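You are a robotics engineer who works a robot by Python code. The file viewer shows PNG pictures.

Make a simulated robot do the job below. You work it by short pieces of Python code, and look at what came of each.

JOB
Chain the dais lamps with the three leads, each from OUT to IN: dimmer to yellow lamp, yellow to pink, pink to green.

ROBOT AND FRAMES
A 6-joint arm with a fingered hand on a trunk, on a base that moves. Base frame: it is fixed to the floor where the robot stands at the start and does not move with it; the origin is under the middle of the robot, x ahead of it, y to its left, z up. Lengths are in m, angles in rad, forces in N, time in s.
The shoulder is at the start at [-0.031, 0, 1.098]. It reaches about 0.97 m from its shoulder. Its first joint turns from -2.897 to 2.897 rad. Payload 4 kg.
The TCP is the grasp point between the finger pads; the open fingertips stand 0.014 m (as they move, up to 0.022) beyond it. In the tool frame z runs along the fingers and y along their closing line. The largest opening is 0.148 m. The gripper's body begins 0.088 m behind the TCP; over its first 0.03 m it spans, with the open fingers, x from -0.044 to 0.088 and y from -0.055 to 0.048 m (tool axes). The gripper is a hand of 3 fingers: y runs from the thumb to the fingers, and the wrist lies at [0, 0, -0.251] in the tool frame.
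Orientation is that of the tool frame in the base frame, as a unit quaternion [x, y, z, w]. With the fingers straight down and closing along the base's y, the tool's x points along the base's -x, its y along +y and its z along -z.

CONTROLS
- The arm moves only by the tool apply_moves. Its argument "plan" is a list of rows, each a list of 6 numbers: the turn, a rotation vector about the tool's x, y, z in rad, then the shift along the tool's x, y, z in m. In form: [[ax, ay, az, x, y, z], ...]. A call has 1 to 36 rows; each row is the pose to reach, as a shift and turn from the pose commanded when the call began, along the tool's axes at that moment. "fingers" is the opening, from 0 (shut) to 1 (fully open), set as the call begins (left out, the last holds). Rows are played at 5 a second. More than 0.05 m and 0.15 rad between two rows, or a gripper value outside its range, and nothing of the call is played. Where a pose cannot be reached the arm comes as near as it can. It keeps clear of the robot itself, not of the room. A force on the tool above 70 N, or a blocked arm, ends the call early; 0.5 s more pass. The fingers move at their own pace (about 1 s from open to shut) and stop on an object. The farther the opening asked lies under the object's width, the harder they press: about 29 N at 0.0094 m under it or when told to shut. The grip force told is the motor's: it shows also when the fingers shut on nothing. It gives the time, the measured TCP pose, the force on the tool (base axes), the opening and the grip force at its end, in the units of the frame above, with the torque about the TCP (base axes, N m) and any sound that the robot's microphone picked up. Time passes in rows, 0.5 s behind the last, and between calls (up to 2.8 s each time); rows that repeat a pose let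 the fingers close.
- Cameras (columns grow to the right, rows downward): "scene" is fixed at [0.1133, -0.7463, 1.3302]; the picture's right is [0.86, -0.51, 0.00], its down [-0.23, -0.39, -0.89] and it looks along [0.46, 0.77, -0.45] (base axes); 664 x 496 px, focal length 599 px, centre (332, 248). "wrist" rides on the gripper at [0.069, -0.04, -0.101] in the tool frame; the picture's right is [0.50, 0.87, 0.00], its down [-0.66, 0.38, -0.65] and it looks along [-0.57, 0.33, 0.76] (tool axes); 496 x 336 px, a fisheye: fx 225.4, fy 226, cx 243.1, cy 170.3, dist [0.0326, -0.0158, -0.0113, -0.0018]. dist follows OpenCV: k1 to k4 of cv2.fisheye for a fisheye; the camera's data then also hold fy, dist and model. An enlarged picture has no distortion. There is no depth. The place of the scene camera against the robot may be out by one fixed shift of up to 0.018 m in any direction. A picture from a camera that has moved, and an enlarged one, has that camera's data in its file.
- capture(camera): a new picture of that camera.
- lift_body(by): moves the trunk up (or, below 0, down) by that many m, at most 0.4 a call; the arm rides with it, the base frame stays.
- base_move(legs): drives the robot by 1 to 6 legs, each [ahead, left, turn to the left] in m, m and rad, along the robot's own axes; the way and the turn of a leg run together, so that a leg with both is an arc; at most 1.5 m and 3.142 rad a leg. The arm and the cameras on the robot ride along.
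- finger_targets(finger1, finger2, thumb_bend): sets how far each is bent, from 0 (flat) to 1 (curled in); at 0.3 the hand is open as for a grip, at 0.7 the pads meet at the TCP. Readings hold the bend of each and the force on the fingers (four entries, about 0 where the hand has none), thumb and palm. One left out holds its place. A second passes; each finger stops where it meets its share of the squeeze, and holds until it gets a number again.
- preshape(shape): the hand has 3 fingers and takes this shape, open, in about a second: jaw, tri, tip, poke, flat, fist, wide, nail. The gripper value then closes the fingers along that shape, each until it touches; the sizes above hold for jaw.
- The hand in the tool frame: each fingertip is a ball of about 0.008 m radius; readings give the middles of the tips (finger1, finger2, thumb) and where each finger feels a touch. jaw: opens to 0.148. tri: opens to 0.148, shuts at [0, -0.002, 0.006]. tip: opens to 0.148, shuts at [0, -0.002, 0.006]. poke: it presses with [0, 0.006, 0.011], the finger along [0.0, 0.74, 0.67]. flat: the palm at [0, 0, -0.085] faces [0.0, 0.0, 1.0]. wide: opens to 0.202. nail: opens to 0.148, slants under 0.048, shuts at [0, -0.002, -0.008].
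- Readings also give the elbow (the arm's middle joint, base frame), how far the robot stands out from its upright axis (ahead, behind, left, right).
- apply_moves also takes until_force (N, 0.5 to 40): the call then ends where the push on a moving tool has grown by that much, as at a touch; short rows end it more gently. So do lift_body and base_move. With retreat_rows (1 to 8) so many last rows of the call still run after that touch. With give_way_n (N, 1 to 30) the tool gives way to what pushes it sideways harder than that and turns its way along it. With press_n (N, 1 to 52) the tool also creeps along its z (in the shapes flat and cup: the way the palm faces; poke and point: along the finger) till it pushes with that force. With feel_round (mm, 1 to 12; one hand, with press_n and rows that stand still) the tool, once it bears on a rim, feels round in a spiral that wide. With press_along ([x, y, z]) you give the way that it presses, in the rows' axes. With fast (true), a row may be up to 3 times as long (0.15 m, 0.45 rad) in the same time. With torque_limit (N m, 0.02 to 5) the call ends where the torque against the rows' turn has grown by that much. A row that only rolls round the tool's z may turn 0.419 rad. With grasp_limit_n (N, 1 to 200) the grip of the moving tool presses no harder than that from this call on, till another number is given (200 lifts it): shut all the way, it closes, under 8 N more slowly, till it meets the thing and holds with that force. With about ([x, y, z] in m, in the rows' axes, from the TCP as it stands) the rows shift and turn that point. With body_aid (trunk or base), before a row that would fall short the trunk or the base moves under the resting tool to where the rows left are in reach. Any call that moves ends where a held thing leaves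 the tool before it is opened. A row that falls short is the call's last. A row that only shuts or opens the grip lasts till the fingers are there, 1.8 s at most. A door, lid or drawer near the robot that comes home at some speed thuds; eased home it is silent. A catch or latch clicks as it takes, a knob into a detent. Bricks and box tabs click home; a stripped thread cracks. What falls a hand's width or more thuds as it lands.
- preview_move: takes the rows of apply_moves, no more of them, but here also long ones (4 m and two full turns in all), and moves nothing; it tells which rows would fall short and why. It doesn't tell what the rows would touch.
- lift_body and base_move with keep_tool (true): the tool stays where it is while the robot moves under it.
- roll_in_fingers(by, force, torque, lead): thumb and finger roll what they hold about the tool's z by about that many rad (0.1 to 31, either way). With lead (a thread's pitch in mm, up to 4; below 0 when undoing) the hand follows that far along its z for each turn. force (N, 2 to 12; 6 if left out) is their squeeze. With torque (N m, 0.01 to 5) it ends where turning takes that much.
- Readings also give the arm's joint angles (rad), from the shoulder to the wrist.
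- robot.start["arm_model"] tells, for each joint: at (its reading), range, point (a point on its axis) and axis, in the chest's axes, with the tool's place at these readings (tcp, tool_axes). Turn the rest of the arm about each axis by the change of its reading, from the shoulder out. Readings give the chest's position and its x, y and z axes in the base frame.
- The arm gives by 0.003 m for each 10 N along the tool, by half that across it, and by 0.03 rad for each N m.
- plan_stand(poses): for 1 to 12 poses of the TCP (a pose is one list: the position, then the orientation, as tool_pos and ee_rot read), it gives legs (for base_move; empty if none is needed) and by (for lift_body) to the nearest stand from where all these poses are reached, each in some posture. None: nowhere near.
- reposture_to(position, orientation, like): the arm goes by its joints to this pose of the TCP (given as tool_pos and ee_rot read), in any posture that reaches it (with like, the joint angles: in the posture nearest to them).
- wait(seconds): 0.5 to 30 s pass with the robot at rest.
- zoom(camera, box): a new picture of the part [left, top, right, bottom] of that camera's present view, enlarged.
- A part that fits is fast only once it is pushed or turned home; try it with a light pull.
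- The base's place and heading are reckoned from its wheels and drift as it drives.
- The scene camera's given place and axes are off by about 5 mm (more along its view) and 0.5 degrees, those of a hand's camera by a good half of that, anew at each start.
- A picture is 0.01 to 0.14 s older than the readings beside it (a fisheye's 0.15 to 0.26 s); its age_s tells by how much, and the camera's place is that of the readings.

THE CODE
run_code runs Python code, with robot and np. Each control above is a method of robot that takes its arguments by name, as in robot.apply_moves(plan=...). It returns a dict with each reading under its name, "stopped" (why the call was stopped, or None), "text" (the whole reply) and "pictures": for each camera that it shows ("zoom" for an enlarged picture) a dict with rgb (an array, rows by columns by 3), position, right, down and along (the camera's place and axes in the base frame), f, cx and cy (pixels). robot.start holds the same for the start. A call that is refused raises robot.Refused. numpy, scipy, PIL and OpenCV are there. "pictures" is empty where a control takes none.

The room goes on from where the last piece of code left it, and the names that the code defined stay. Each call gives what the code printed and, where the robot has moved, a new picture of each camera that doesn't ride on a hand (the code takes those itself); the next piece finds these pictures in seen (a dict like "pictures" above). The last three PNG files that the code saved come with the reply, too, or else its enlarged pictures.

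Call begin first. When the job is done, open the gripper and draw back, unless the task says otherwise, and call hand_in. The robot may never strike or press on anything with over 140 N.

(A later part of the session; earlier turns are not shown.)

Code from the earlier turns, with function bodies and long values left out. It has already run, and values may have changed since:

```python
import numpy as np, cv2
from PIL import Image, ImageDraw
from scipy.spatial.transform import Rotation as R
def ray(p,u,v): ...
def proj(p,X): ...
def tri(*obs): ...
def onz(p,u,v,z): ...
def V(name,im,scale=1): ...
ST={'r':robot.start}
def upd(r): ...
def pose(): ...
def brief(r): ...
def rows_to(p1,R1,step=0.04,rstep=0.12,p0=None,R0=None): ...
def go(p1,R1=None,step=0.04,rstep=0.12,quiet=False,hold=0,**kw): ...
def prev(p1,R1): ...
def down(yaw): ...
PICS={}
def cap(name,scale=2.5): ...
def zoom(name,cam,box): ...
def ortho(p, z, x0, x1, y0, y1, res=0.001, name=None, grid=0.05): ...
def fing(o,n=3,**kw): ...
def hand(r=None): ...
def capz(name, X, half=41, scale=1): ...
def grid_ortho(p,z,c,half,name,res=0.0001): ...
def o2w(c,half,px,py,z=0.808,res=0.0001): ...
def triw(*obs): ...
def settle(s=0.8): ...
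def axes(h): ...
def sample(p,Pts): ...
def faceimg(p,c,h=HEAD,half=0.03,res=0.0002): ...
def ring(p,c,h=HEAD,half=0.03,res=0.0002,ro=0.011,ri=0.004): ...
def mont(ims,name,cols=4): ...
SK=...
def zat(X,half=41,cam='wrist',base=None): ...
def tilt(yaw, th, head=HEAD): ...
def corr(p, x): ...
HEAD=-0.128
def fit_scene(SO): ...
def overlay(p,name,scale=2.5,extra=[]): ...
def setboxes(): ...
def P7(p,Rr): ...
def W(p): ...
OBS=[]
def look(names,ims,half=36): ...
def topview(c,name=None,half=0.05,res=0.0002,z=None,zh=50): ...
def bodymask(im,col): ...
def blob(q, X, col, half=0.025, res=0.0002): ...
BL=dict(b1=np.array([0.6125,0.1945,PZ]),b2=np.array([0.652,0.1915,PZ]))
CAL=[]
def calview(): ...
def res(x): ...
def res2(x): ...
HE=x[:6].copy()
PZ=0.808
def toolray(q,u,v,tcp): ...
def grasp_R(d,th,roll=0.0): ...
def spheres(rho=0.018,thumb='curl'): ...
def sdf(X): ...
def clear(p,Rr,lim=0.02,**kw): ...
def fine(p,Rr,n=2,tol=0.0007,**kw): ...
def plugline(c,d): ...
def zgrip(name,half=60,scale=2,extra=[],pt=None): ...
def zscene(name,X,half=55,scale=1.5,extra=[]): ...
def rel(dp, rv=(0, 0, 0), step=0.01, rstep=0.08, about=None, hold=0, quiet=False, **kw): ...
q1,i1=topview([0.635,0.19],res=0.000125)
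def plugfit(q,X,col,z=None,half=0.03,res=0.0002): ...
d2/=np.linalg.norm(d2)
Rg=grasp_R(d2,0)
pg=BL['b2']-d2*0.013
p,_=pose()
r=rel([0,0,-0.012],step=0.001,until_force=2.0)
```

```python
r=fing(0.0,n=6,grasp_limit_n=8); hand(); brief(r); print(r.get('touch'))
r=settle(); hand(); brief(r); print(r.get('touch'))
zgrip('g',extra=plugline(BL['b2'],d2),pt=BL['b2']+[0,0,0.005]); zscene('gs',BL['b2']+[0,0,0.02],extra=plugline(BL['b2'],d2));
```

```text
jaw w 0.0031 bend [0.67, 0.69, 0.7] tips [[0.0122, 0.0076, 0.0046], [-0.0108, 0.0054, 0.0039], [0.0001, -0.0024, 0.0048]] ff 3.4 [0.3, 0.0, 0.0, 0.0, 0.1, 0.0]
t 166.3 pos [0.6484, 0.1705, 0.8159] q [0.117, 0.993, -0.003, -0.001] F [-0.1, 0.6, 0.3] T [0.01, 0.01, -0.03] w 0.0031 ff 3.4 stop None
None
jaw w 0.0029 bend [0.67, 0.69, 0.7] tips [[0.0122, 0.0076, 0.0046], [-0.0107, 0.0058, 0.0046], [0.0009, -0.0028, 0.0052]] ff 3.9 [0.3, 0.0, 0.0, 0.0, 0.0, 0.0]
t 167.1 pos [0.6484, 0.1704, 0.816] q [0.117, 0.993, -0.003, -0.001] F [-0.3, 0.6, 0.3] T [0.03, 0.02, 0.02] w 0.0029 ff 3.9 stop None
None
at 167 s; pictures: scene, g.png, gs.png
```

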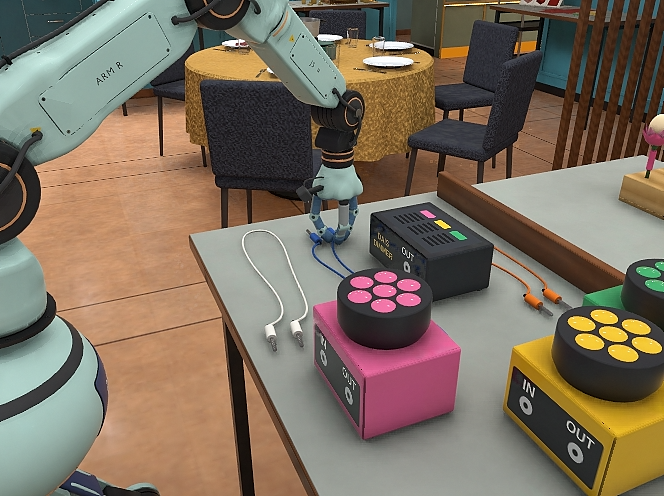

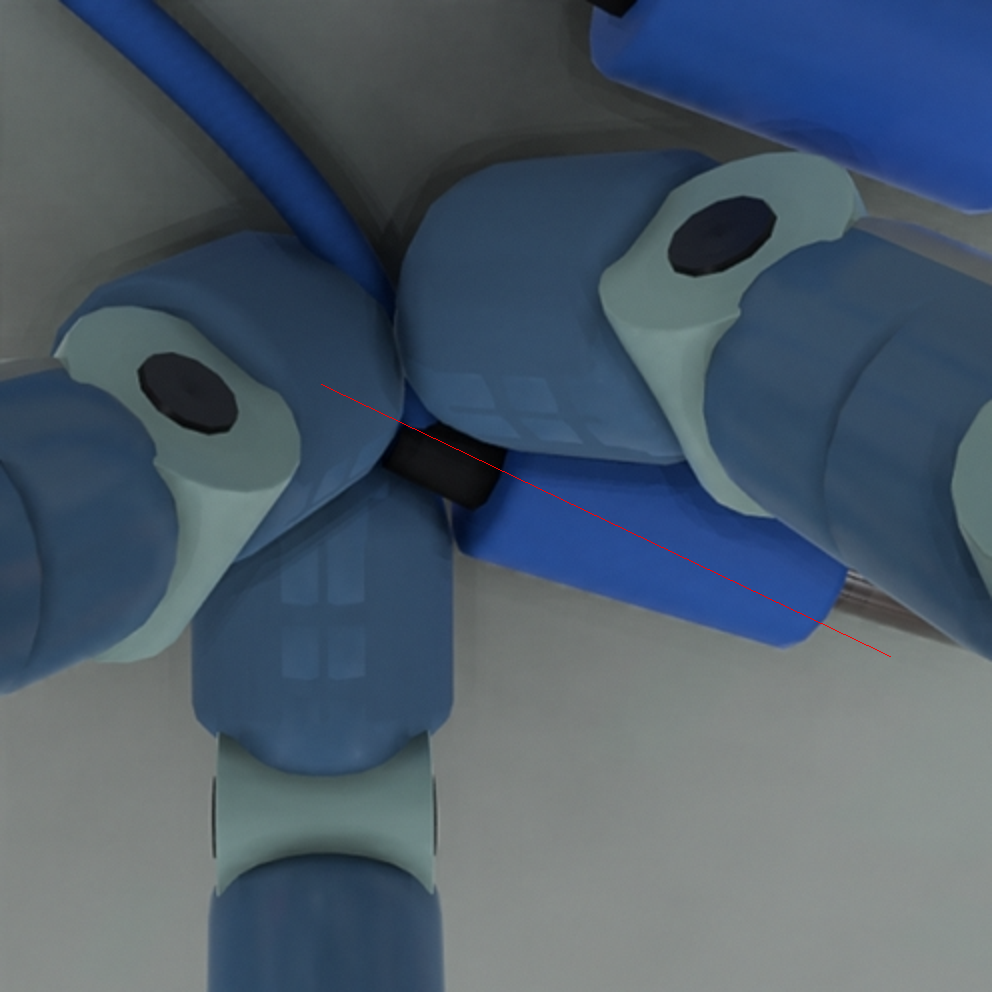

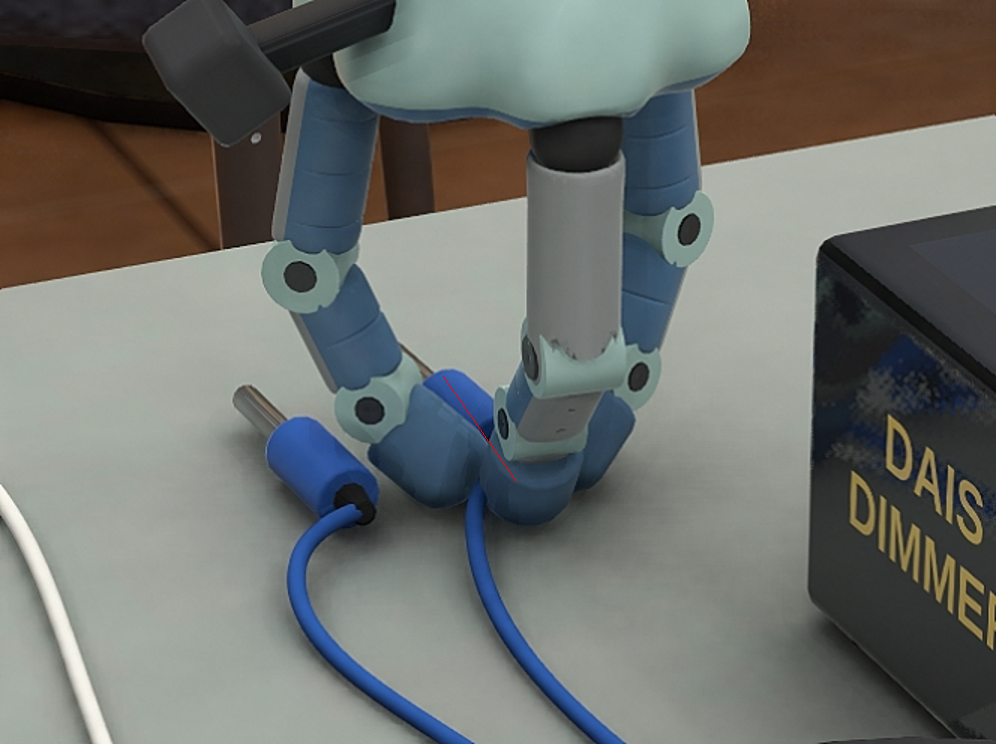

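```python
fing(0.2); rel([0,0,0.03],step=0.01); settle()
def plugpose(q,X,col,z=None,d0=None,name='m.png',res=0.0002):
    # silhouette fit of the body lying at height z; returns centre and direction
    z=PZ if z is None else z
    c=plugfit(q,X,col,z); half=0.05
    I=ortho(q,z,c[0]-half,c[0]+half,c[1]-half,c[1]+half,res=0.000125,name=name,grid=0.01)
    return c
fing(0.6); settle()
q=W(zat(BL['b2']+d2*0.02,60,base=W(robot.capture(camera='wrist')['pictures']['wrist'])))
print(plugpose(q,BL['b2']+d2*0.013,'blue'))
```

```text
t 169.5 pos [0.6459, 0.1711, 0.8451] q [0.117, 0.993, -0.002, -0.001] F [0.3, 0.0, 0.1] T [-0.02, 0.04, -0.04] w 0.0297 ff 0.1 stop None
[0.653  0.1968 0.808 ]
at 172 s; pictures: scene, m.png
```

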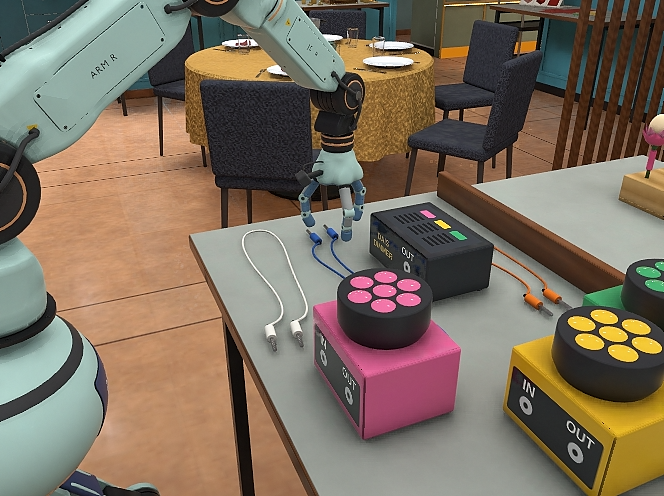

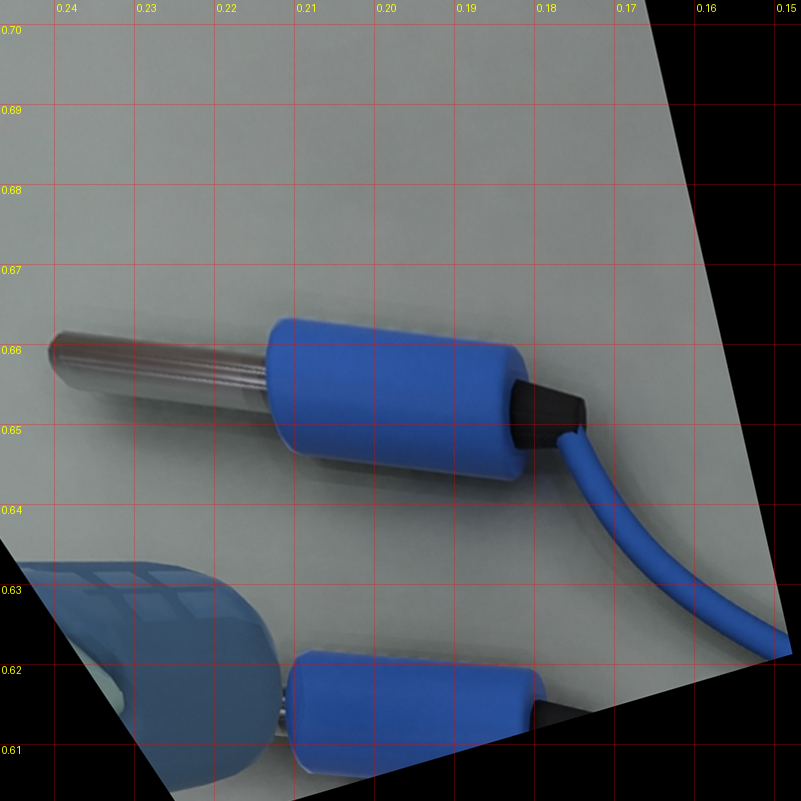

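```python
BL['b2']=np.array([0.653,0.1968,PZ]); d2=np.array([0.0075,0.066,0]); d2/=np.linalg.norm(d2)
Rg=grasp_R(d2,0); pg=BL['b2']-d2*0.009; pg[2]=0.8145
fing(0.2); upd(robot.finger_targets(thumb_bend=0.57)); hand()
go(pg+[0,0,0.014],Rg,step=0.02,hold=1)
p,_=pose(); rel(np.r_[(pg-p)[:2]*0.7,-0.005],hold=1)
r=rel([0,0,-0.013],step=0.001,until_force=2.0); hand(); print(r.get('touch'))
settle(); brief(ST['r']); print(pg)
def ft(**kw):
    r=upd(robot.finger_targets(**kw)); hand(); print('   touch',r.get('touch'),'F',r['force'],'pos',r['tool_pos'],r['stopped']); return r
ft(finger1=0.645,finger2=0.645)
ft(finger1=0.66,finger2=0.66)
ft(finger1=0.675,finger2=0.675)
zgrip('g',extra=plugline(BL['b2'],d2),pt=BL['b2']+[0,0,0.005]); zscene('gs',BL['b2']+[0,0,0.02],extra=plugline(BL['b2'],d2));
```

```text
fingers w 0.0343 bend [0.62, 0.62, 0.56] tips [[0.0204, 0.0119, 0.0053], [-0.0199, 0.0108, 0.0061], [-0.0007, -0.0331, 0.0059]] ff 0.0 [0.0, 0.0, 0.0, 0.0, 0.0, 0.1]
t 176.1 pos [0.6517, 0.1893, 0.8283] q [0.06, 0.998, 0.003, 0.001] F [-0.2, 0.2, -0.4] T [0.0, 0.02, 0.0] w 0.0348 ff 0.0 stop None
t 176.6 pos [0.6525, 0.1861, 0.824] q [0.06, 0.998, 0.004, 0.002] F [-0.7, 0.0, -0.2] T [-0.04, -0.03, 0.0] w 0.0348 ff 0.1 stop None
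t 179.2 pos [0.6512, 0.1868, 0.8157] q [0.06, 0.998, 0.003, 0.002] F [-0.3, -0.3, -0.1] T [0.0, -0.01, -0.01] w 0.0358 ff 0.1 stop stopped in row 11: the force on the tool changed by as much as was asked; the commanded pose now lies on the row's line, as far along as the tool got
fingers w 0.0358 bend [0.62, 0.62, 0.56] tips [[0.0204, 0.0119, 0.0053], [-0.0199, 0.0108, 0.0061], [0.0, -0.0339, 0.0066]] ff 0.1 [0.1, 0.0, 0.0, 0.1, 0.2, 0.0]
None
t 180.1 pos [0.6512, 0.1867, 0.8157] q [0.06, 0.998, 0.003, 0.002] F [0.1, 0.5, -0.2] T [0.0, -0.01, 0.01] w 0.0351 ff 0.5 stop None
[0.652  0.1879 0.8145]
fingers w 0.0322 bend [0.64, 0.64, 0.56] tips [[0.0172, 0.0104, 0.0061], [-0.0163, 0.0104, 0.0068], [0.0006, -0.0339, 0.0059]] ff 0.0 [0.0, 0.0, 0.0, 0.0, 0.1, 0.0]
   touch None F [-0.2, -0.2, -0.3] pos [0.6512, 0.1868, 0.8157] None
fingers w 0.0286 bend [0.66, 0.66, 0.56] tips [[0.0132, 0.0074, 0.006], [-0.0141, 0.007, 0.0062], [0.0006, -0.0339, 0.0059]] ff 2.8 [3.1, 2.2, 0.0, 0.0, 0.0, 0.1]
   touch [[0.0094, 0.0065, 0.0094], [-0.0065, 0.0064, 0.0075], None] F [-1.0, 0.7, 0.8] pos [0.6512, 0.1869, 0.8162] None
fingers w 0.0288 bend [0.66, 0.66, 0.56] tips [[0.0129, 0.0082, 0.0065], [-0.0131, 0.0078, 0.0064], [0.0006, -0.0339, 0.0059]] ff 4.8 [3.4, 6.0, 0.0, 0.0, 0.0, 0.1]
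   touch [[0.0064, 0.0088, 0.0078], [-0.0092, 0.007, 0.0114], None] F [1.4, -0.3, 2.3] pos [0.6532, 0.1863, 0.8169] None
at 183 s; pictures: scene, g.png, gs.png
```

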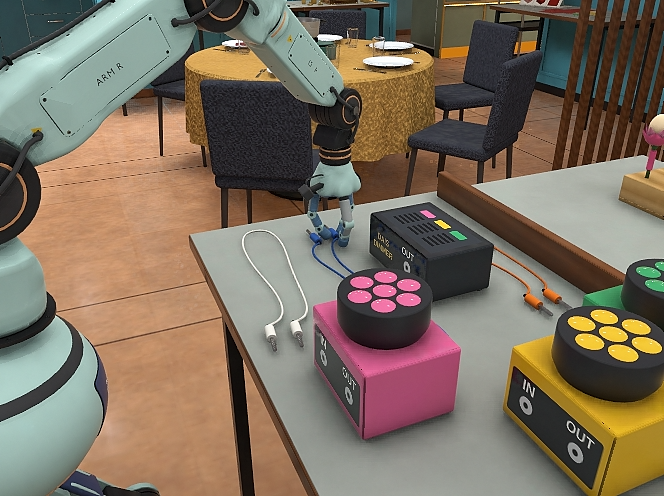

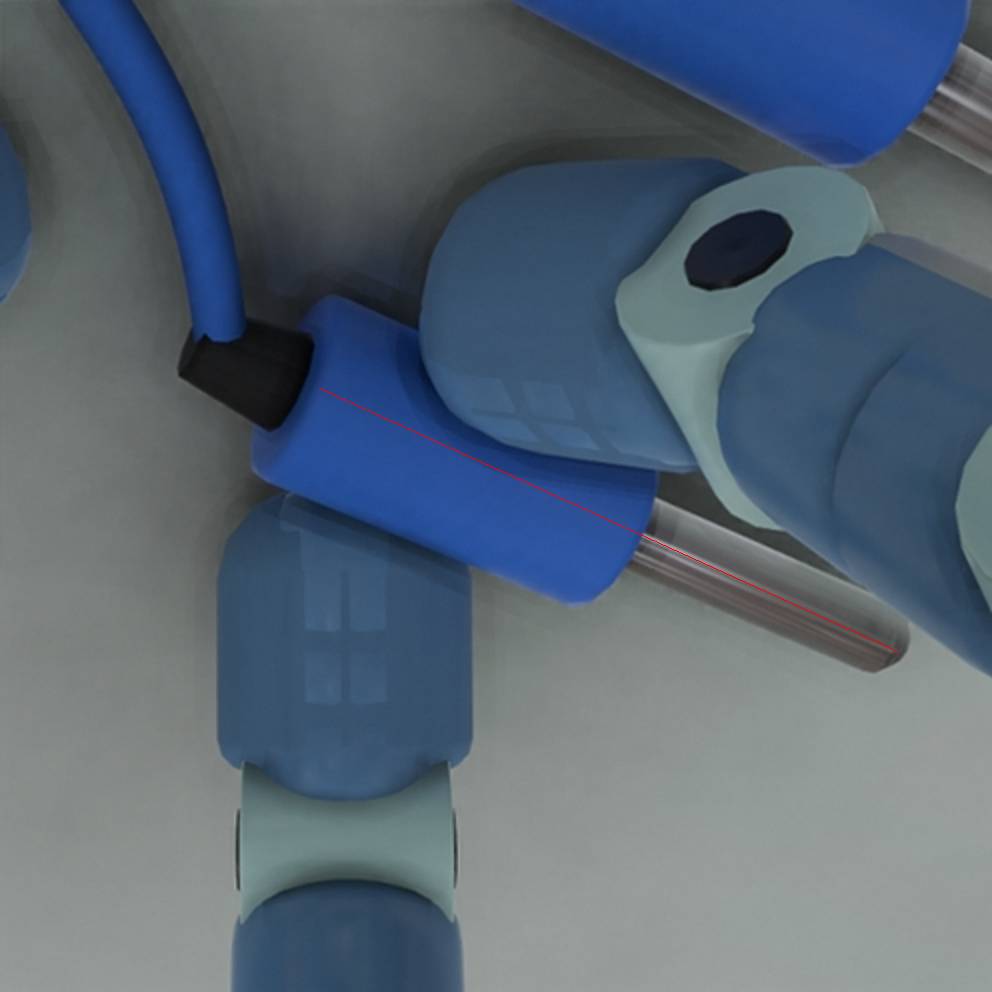

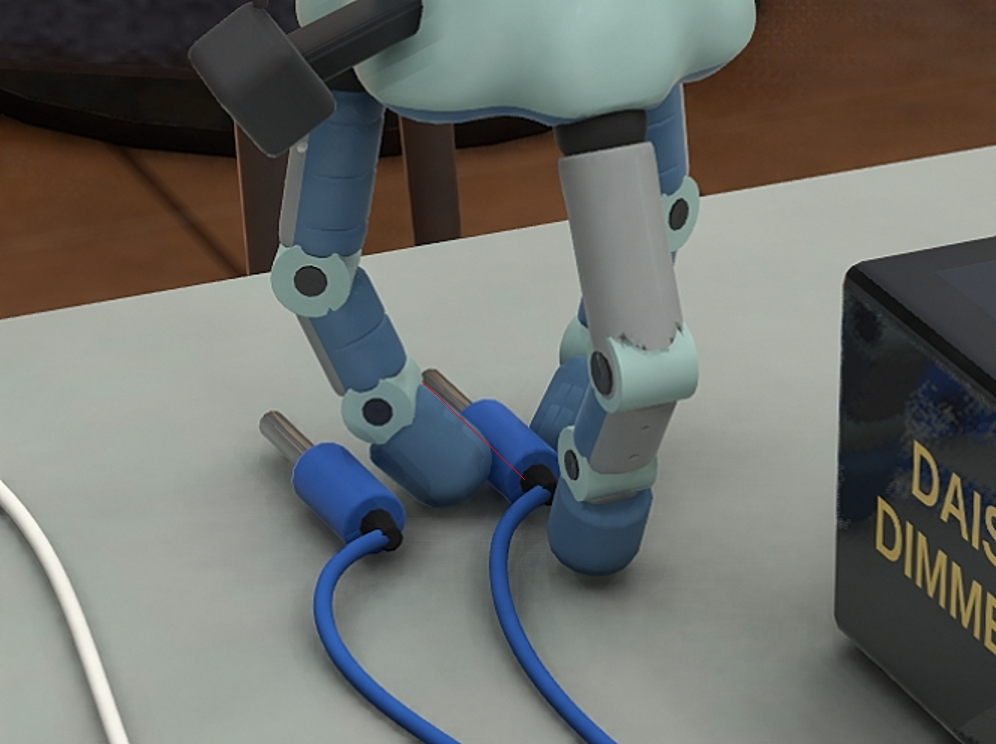

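```python
def st():
    r=ST['r']; hand(); print('   touch',r.get('touch'),'F',r['force'],'pos',r['tool_pos'],r['stopped'])
rel([0,0,0.004],step=0.001,quiet=True); st()
rel([0,0,0.012],step=0.002,quiet=True); st()
settle(); st()
zgrip('g'); zscene('gs',BL['b2']+[0,0,0.02]);
```

```text
fingers w 0.029 bend [0.66, 0.65, 0.56] tips [[0.0143, 0.0077, 0.0072], [-0.0137, 0.008, 0.0069], [0.0006, -0.0339, 0.0059]] ff 3.4 [3.3, 3.4, 0.0, 0.0, 0.1, 0.1]
   touch [[0.0074, 0.0081, 0.0077], [-0.0078, 0.0085, 0.0079], None] F [-0.1, -0.1, -0.2] pos [0.6531, 0.1854, 0.818] None
fingers w 0.029 bend [0.66, 0.65, 0.56] tips [[0.0143, 0.0077, 0.0072], [-0.0137, 0.008, 0.0069], [0.0006, -0.0339, 0.0059]] ff 3.5 [3.2, 3.4, 0.0, 0.0, 0.0, 0.0]
   touch [[0.0077, 0.0078, 0.0078], [-0.0075, 0.0083, 0.0077], None] F [-0.2, 0.2, 1.2] pos [0.6523, 0.1853, 0.8314] None
fingers w 0.029 bend [0.66, 0.65, 0.56] tips [[0.0143, 0.0077, 0.0072], [-0.0137, 0.008, 0.0069], [0.0006, -0.0339, 0.0059]] ff 3.9 [3.2, 3.4, 0.1, 0.0, 0.0, 0.0]
   touch [[0.0075, 0.0083, 0.0081], [-0.0069, 0.0084, 0.0085], None] F [-0.6, 0.1, -0.2] pos [0.6523, 0.1853, 0.8313] None
at 187 s; pictures: scene, g.png, gs.png
```

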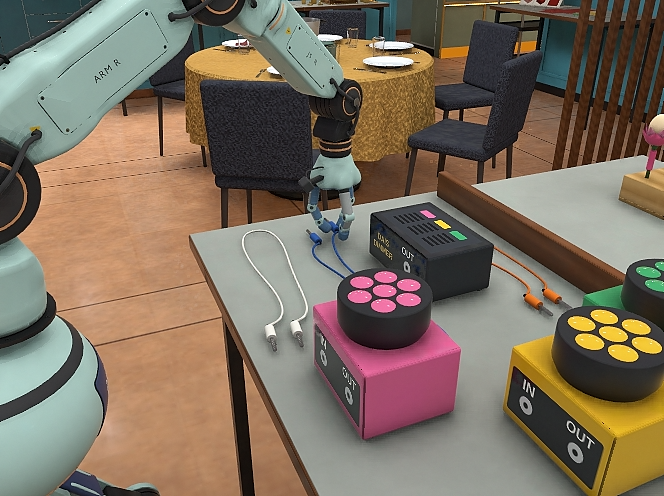

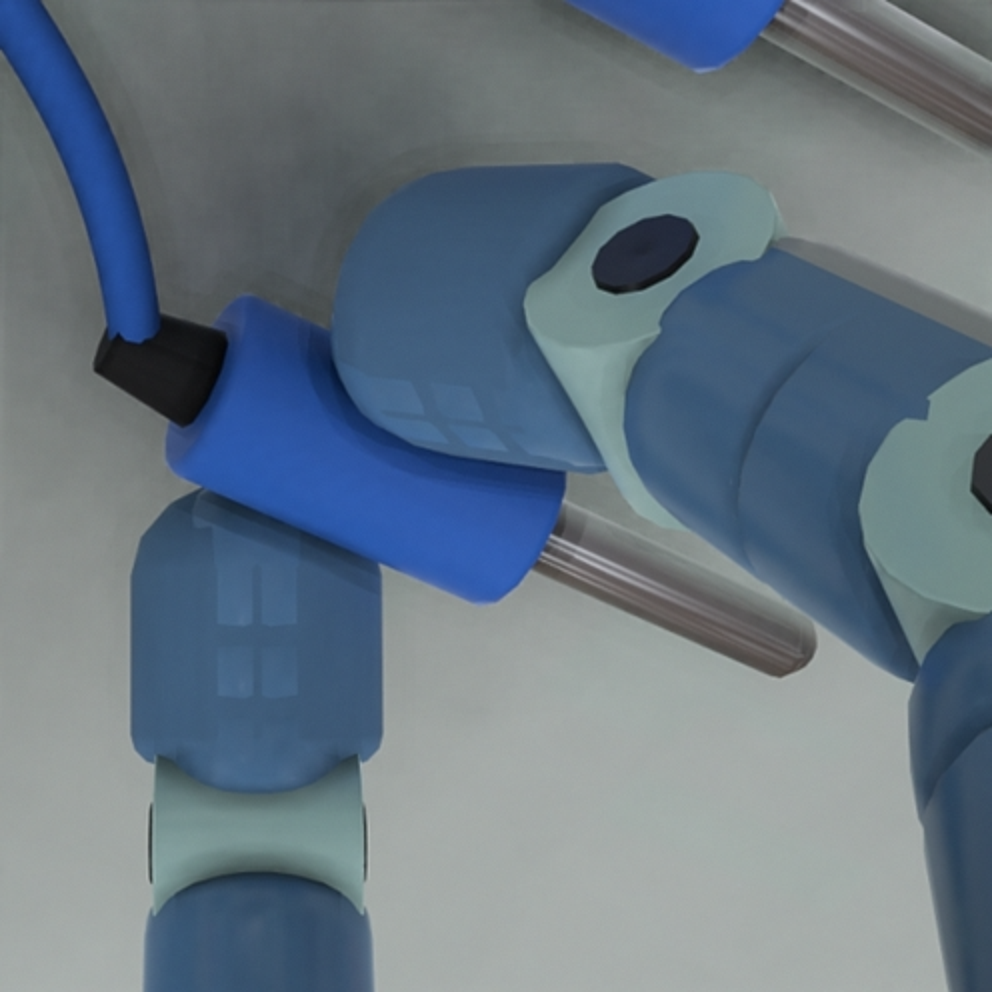

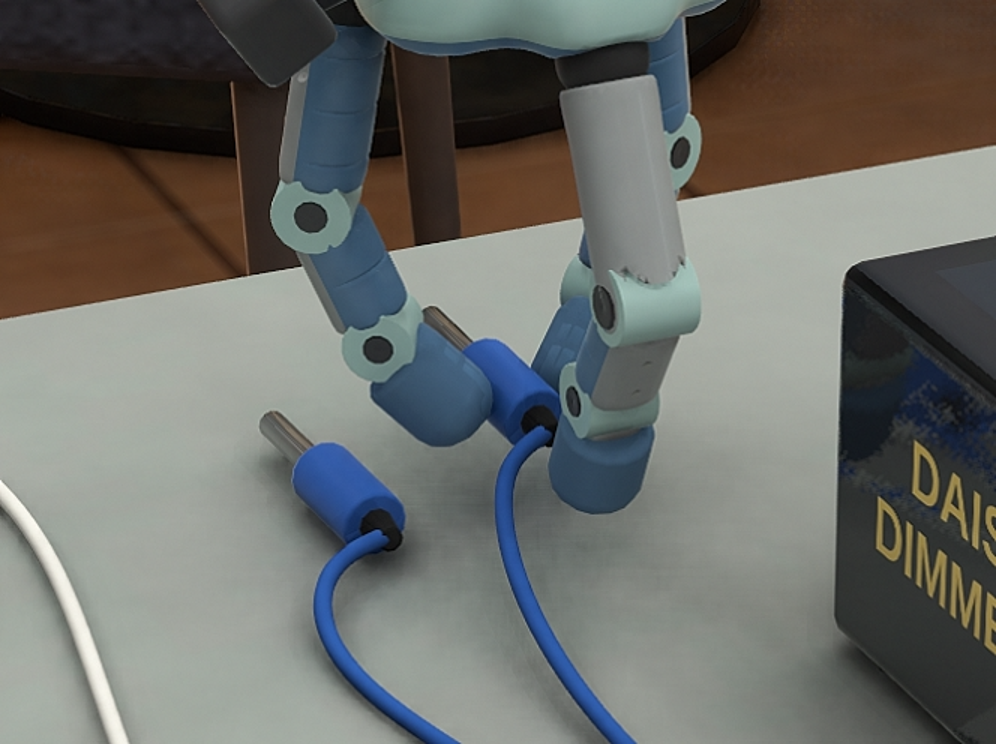

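```python
a,l,u=axes(HEAD)
PTIP=np.array([0,0.051,0.0085])
Ri=grasp_R(a,0)
p_pre=SK['dOUT']-a*0.02-Ri.apply(PTIP)
print(p_pre,clear(p_pre,Ri,lim=0.03,thumb=0.034))
go([0.625,0.17,0.87],None,step=0.012,quiet=True); st()
go([0.595,0.08,0.87],Ri,step=0.012,rstep=0.08,quiet=True); st()
go(p_pre+[0,0,0.015],Ri,step=0.012,quiet=True); 
go(p_pre,Ri,step=0.008,quiet=True); settle(); st()
zgrip('g',half=70,pt=SK['dOUT']-a*0.035); zscene('gs',SK['dOUT']-a*0.035); cap('w');
```

```text
[ 0.5866 -0.0327  0.8515] {}
fingers w 0.0289 bend [0.66, 0.65, 0.56] tips [[0.0143, 0.0077, 0.0072], [-0.0137, 0.008, 0.0069], [0.0006, -0.0339, 0.0059]] ff 3.7 [3.2, 3.3, 0.2, 0.0, 0.0, 0.0]
   touch [[0.0073, 0.0075, 0.0084], [-0.0088, 0.0085, 0.0075], None] F [-0.5, 0.1, 0.1] pos [0.6252, 0.1708, 0.8709] None
fingers w 0.0289 bend [0.66, 0.65, 0.56] tips [[0.0143, 0.0077, 0.0072], [-0.014, 0.0081, 0.0077], [0.0006, -0.0339, 0.0059]] ff 3.5 [3.2, 3.3, 0.0, 0.0, 0.1, 0.0]
   touch [[0.0075, 0.0081, 0.0081], [-0.0067, 0.0082, 0.0085], None] F [0.6, 0.0, -0.7] pos [0.5944, 0.0804, 0.8694] None
fingers w 0.0289 bend [0.66, 0.65, 0.56] tips [[0.0143, 0.0077, 0.0072], [-0.014, 0.0081, 0.0077], [0.0006, -0.0339, 0.0059]] ff 3.5 [3.2, 3.3, 0.1, 0.0, 0.1, 0.0]
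   touch [[0.007, 0.0076, 0.008], [-0.0064, 0.0086, 0.0083], None] F [-0.2, 0.7, -0.1] pos [0.5856, -0.0301, 0.8512] None
at 197 s; pictures: scene, g.png, gs.png, w.png
```

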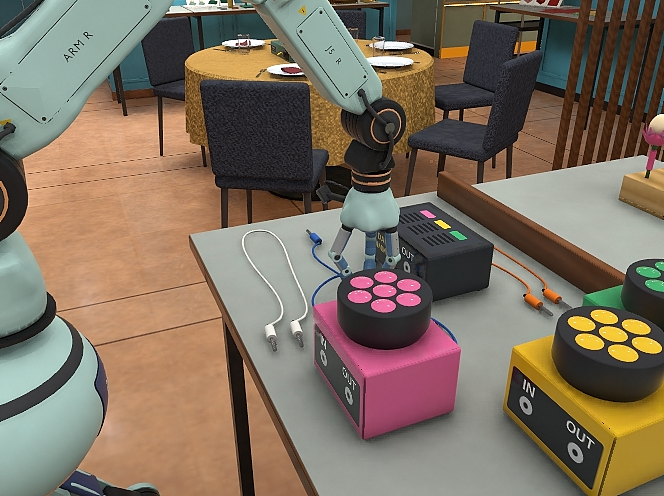

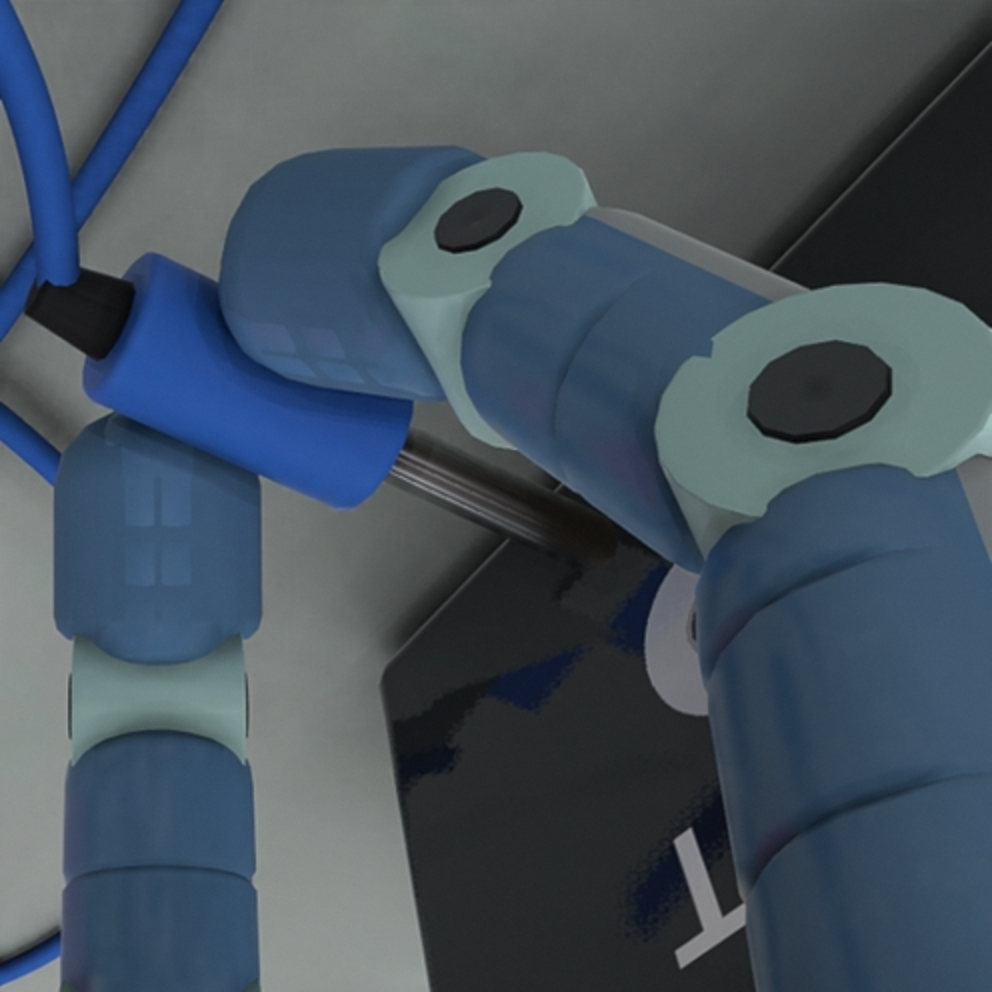

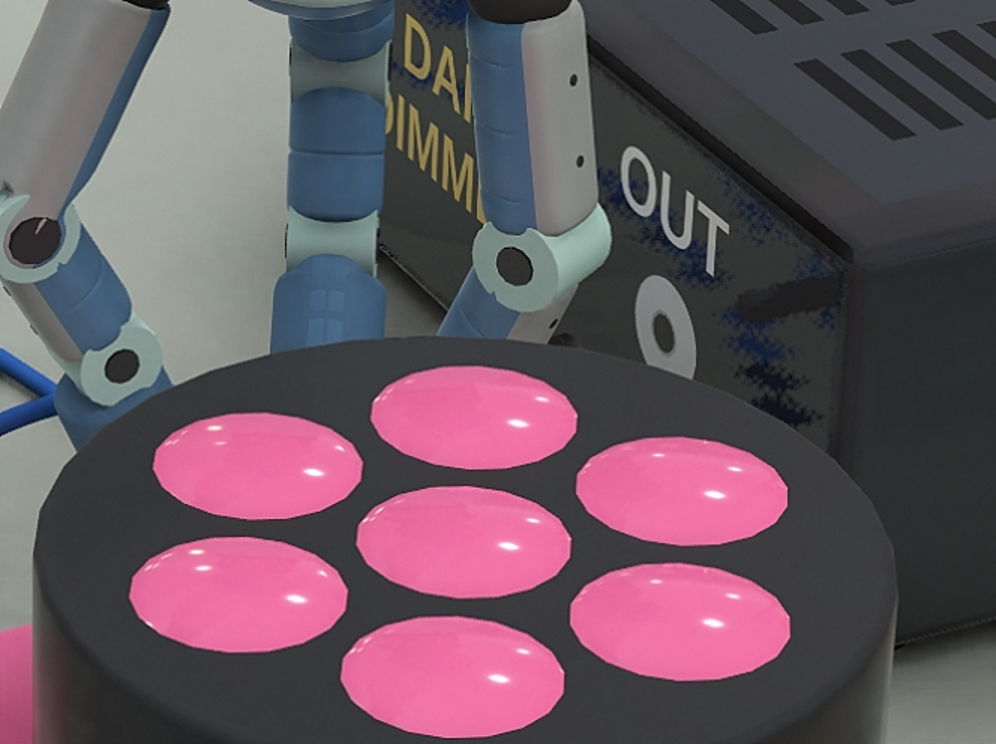

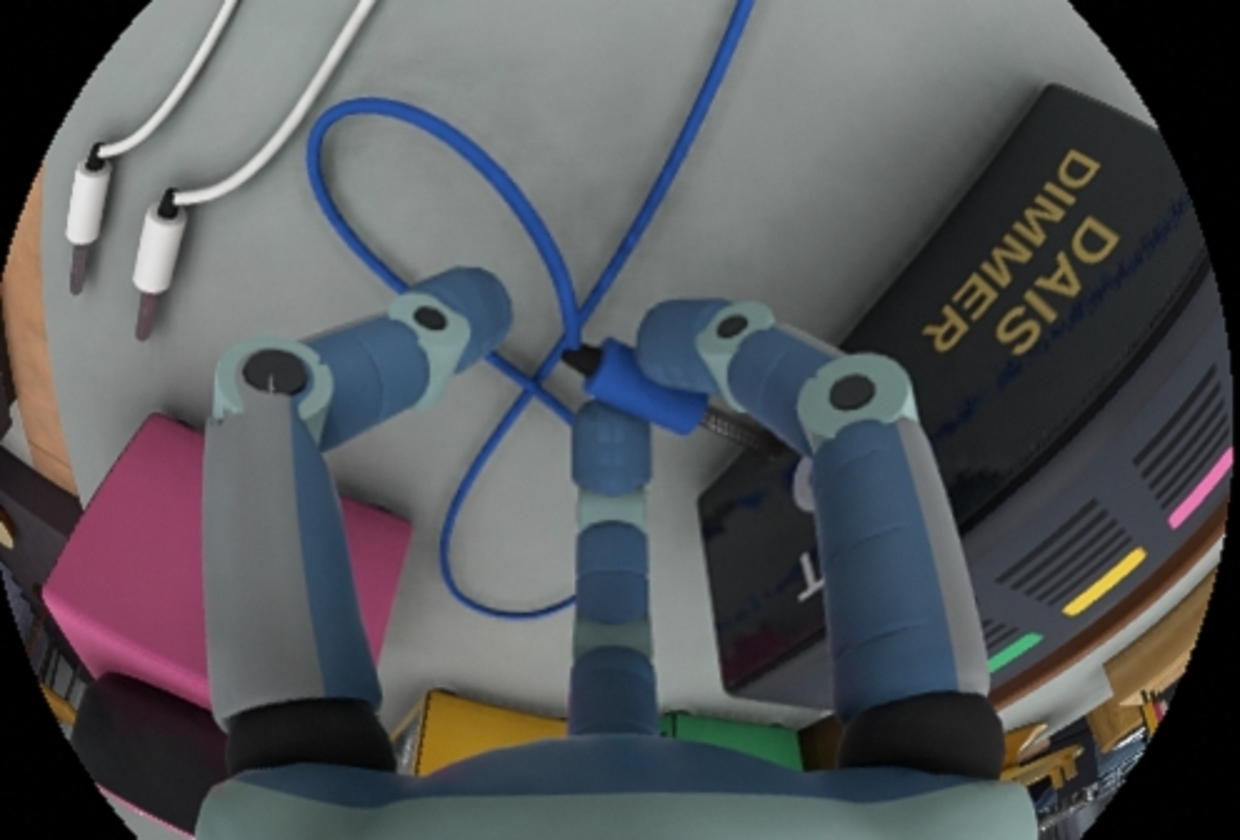

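```python
q=PICS['g']
im=(255*(q['rgb']/255.)**0.5).astype('u1')
def toolcam(q):
    p,Rr=q['tcp']; t=dict(q); t['position']=Rr.inv().apply(q['position']-p)
    for k in('right','down','along'): t[k]=Rr.inv().apply(q[k])
    return t
def plugdraw(q,C,d,im=None,scale=2,name='m.png',col='red',pts=[]):
    im=q['rgb'] if im is None else im
    I=Image.fromarray(im).resize((int(im.shape[1]*scale),int(im.shape[0]*scale)),Image.BICUBIC); D=ImageDraw.Draw(I)
    d=d/np.linalg.norm(d); e1=np.cross(d,C-q['position']); e1/=np.linalg.norm(e1); e2=np.cross(d,e1)
    f=lambda X:tuple((proj(q,X)+.5)*scale-.5)
    for s0,s1,r0,r1 in [(-0.014,0.014,0.0075,0.0075),(0.014,0.040,0.003,0.003),(0.040,0.042,0.003,0.0013),(-0.022,-0.014,0.0025,0.004)]:
        for sg in(1,-1): D.line([f(C+d*s0+sg*e1*r0),f(C+d*s1+sg*e1*r1)],fill=col)
        for s_,r_ in[(s0,r0),(s1,r1)]:
            D.line([f(C+d*s_+r_*(e1*np.cos(t)+e2*np.sin(t))) for t in np.linspace(0,2*np.pi,25)],fill=col)
    for X in pts:
        x_,y_=f(X); D.line([(x_-8,y_),(x_+8,y_)],fill='yellow');D.line([(x_,y_-8),(x_,y_+8)],fill='yellow')
    I.save(name); return np.array(I)
t=toolcam(q); print(t['position'])
for z in [0.008,0.009,0.010]:
    print(z,onz(t,585/2,538/2,z),onz(t,38/2,298/2,z))
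plugdraw(t,np.array([0,0.008,0.009]),np.array([0,1,0.]),im,pts=[q['tcp'][1].inv().apply(SK['dOUT']-q['tcp'][0])]);
```

```text
[ 0.0658 -0.0389 -0.1025]
0.008 [-0.0009  0.0523  0.008 ] [-0.0024 -0.0105  0.008 ]
0.009 [-0.0015  0.0532  0.009 ] [-0.0031 -0.0102  0.009 ]
0.01 [-0.0021  0.054   0.01  ] [-0.0037 -0.01    0.01  ]
at 197 s; pictures: m.png
```

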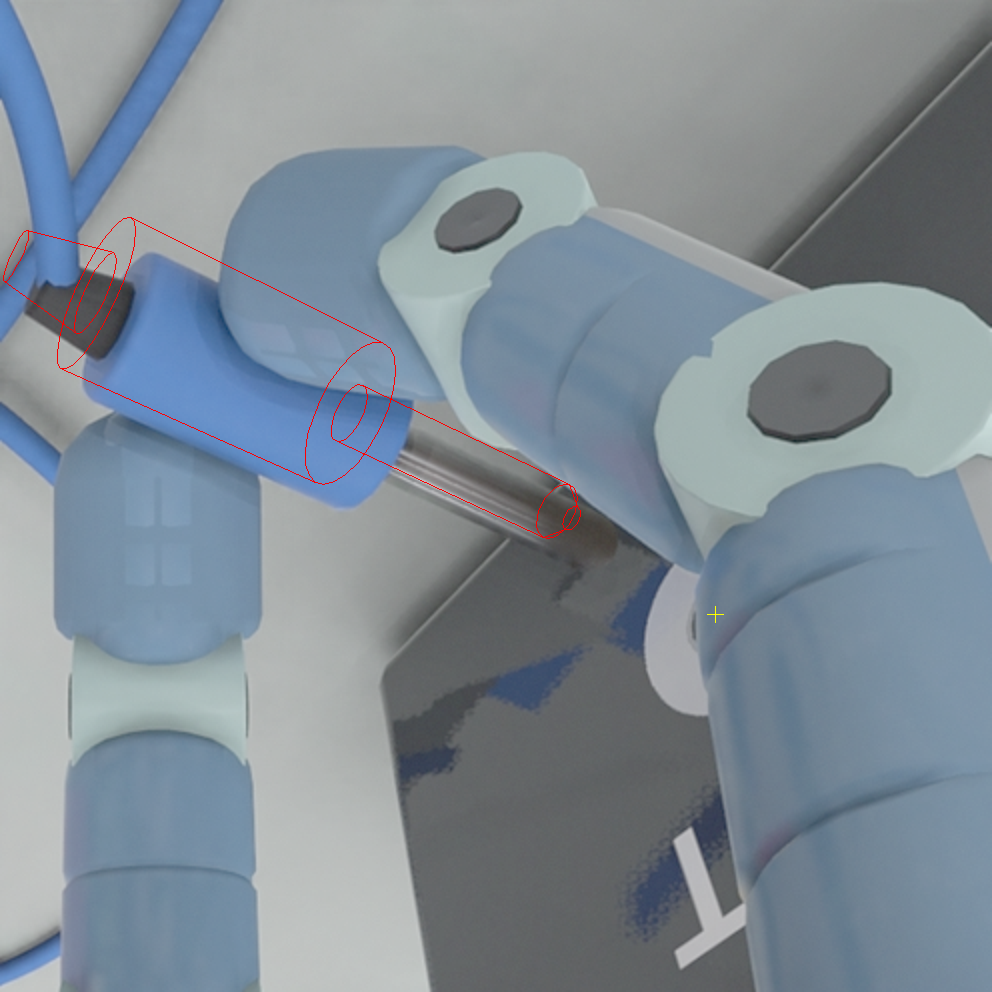

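```python
TT=[]
for n,q0,uv in CAL[::2]+OBS:
    t=toolcam(q0); TT.append(np.r_[t['position'],t['right'],t['down'],t['along']])
TT=np.array(TT); print(TT[:,:3]); print(TT.mean(0),TT.std(0))
r=robot.capture(camera='wrist'); print(r['text']); print(r['pictures']['wrist']['position'],PICS['g']['position'],PICS['g']['tcp'][0],PICS['w']['position'])
r=settle(); print(r['tool_pos'],r['ee_rot']); r=robot.capture(camera='wrist');print(r['pictures']['wrist']['position'])
```

```text
[[ 0.0672 -0.0392 -0.1011]
 [ 0.0676 -0.0373 -0.1022]
 [ 0.069  -0.0388 -0.1013]
 [ 0.069  -0.0384 -0.1029]
 [ 0.0664 -0.0414 -0.1021]
 [ 0.0684 -0.0388 -0.1032]
 [ 0.0686 -0.041  -0.1015]
 [ 0.0677 -0.0411 -0.1022]
 [ 0.0676 -0.0394 -0.1019]
 [ 0.0676 -0.0394 -0.1019]
 [ 0.0661 -0.0384 -0.1013]
 [ 0.0661 -0.0384 -0.1013]
 [ 0.0679 -0.0414 -0.1027]
 [ 0.0679 -0.0414 -0.1027]
 [ 0.0677 -0.0406 -0.1009]
 [ 0.0677 -0.0406 -0.1009]]
[ 0.0677 -0.0397 -0.1019  0.5     0.866  -0.0003 -0.655   0.3779 -0.6543 -0.5665  0.3273  0.7562] [0.0009 0.0013 0.0007 0.0019 0.0011 0.0018 0.001  0.0014 0.0008 0.0015 0.002  0.0007]
taken
[0.5561 0.0403 0.953 ] [0.5554 0.0399 0.9538] [ 0.5856 -0.0301  0.8512] [0.5561 0.0403 0.953 ]
[0.5856, -0.0301, 0.8512] [0.75, 0.661, 0.0, -0.001]
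[0.5561 0.0403 0.953 ]
at 197 s; pictures: scene
```

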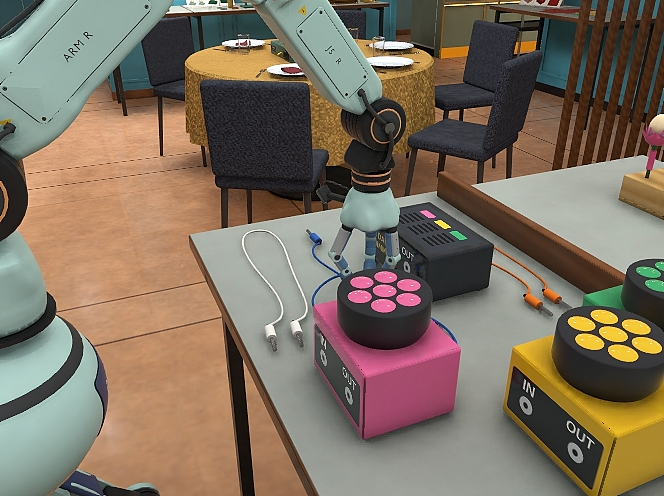

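```python
NOM=dict(position=np.array([0.0683,-0.0398,-0.1016]),right=np.array([0.5,0.866,0]),down=np.array([-0.655,0.378,-0.6543]),along=np.array([-0.5666,0.3271,0.7563]))
NOMC=corr(NOM,HE); print(NOMC)
def toolcam(q):
    t=dict(q); t.update({k:NOMC[k] for k in NOM}); return t
def tcp_from_cam(q):
    Mw=np.stack([q['right'],q['down'],q['along']],1); Mt=np.stack([NOMC[k] for k in('right','down','along')],1)
    Rr=R.from_matrix(Mw@Mt.T); return q['position']-Rr.apply(NOMC['position']),Rr
def best_tcp(q):
    p1,R1=q['tcp']; p2,R2=tcp_from_cam(q)
    return (p1+p2)/2,R1*R.from_rotvec((R1.inv()*R2).as_rotvec()/2)
t=toolcam(PICS['g'])
for z in [0.008,0.009,0.010]:
    print(z,onz(t,585/2,538/2,z),onz(t,38/2,298/2,z))
print(PICS['g']['tcp'][0],tcp_from_cam(PICS['g'])[0])
PTIP=np.array([0.0003,0.0535,0.009])
p,Rr=pose(); tipw=p+Rr.apply(PTIP); e=SK['dOUT']-tipw; print('to socket a,l,u',e@a,e@l,e[2])
rel(e-a*0.006,step=0.004,hold=1); settle(); st()
def look_tip(sk,C,d,name='m.png',half=45,gamma=0.5,scale=2):
    p,Rr=pose(); X=p+Rr.apply(C+d*0.025)
    q=W(zat(X,half,base=W(robot.capture(camera='wrist')['pictures']['wrist']))); PICS['tip']=q
    t=toolcam(q); pb,Rb=best_tcp(q); s=Rb.inv().apply(SK[sk]-pb)
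    e=SK[sk]-(pb+Rb.apply(C+d*0.042)); a,l,u=axes(HEAD); print('tip->socket a,l,u (mm)',np.round([e@a*1000,e@l*1000,e[2]*1000],1),'socket in tool',s)
    im=(255*(q['rgb']/255.)**gamma).astype('u1')
    ringpts=[s+Rb.inv().apply(l*np.cos(k)+u*np.sin(k))*r_ for r_ in(0.004,0.0113) for k in np.linspace(0,2*np.pi,16,endpoint=False)]
    I=Image.fromarray(plugdraw(t,C,d,im,scale=scale,name=name)); D=ImageDraw.Draw(I)
    for X in ringpts+[s]:
        x_,y_=(proj(t,X)+.5)*scale-.5; D.ellipse([x_-2,y_-2,x_+2,y_+2],fill='yellow')
    I.save(name); return q
PC=np.array([-0.0005,0.0115,0.009]); PD=np.array([0.02,1,0]); PD/=np.linalg.norm(PD)
look_tip('dOUT',PC,PD); zscene('gs',SK['dOUT']-a*0.01,half=40);
```

```text
{'position': array([ 0.0678, -0.0404, -0.1024]), 'right': array([ 0.4969,  0.8678, -0.0037]), 'down': array([-0.6582,  0.374 , -0.6533]), 'along': array([-0.5656,  0.327 ,  0.7571])}
0.008 [0.0011 0.0506 0.008 ] [-0.0005 -0.0121  0.008 ]
0.009 [0.0005 0.0514 0.009 ] [-0.0011 -0.0119  0.009 ]
0.01 [-0.0001  0.0523  0.01  ] [-0.0017 -0.0116  0.01  ]
[ 0.5856 -0.0301  0.8512] [ 0.587  -0.0322  0.8512]
to socket a,l,u 0.01882370830604407 -0.002909764917572213 0.000879881571548391
t 198.6 pos [0.6, -0.0361, 0.8507] q [0.75, 0.661, 0.0, -0.001] F [0.4, 0.2, -0.2] T [-0.02, -0.01, -0.02] w 0.0289 ff 2.6 stop None
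fingers w 0.0289 bend [0.66, 0.65, 0.56] tips [[0.0143, 0.0077, 0.0072], [-0.014, 0.0081, 0.0077], [0.0006, -0.0339, 0.0059]] ff 2.9 [3.1, 3.3, 0.0, 0.0, 0.1, 0.0]
   touch [[0.0073, 0.0082, 0.0077], [-0.0068, 0.0076, 0.0075], None] F [-0.9, 0.8, 0.0] pos [0.6, -0.0361, 0.8507] None
tip->socket a,l,u (mm) [3.8 1.6 1.2] socket in tool [0.0019 0.0573 0.0078]
at 199 s; pictures: scene, m.png, gs.png
```

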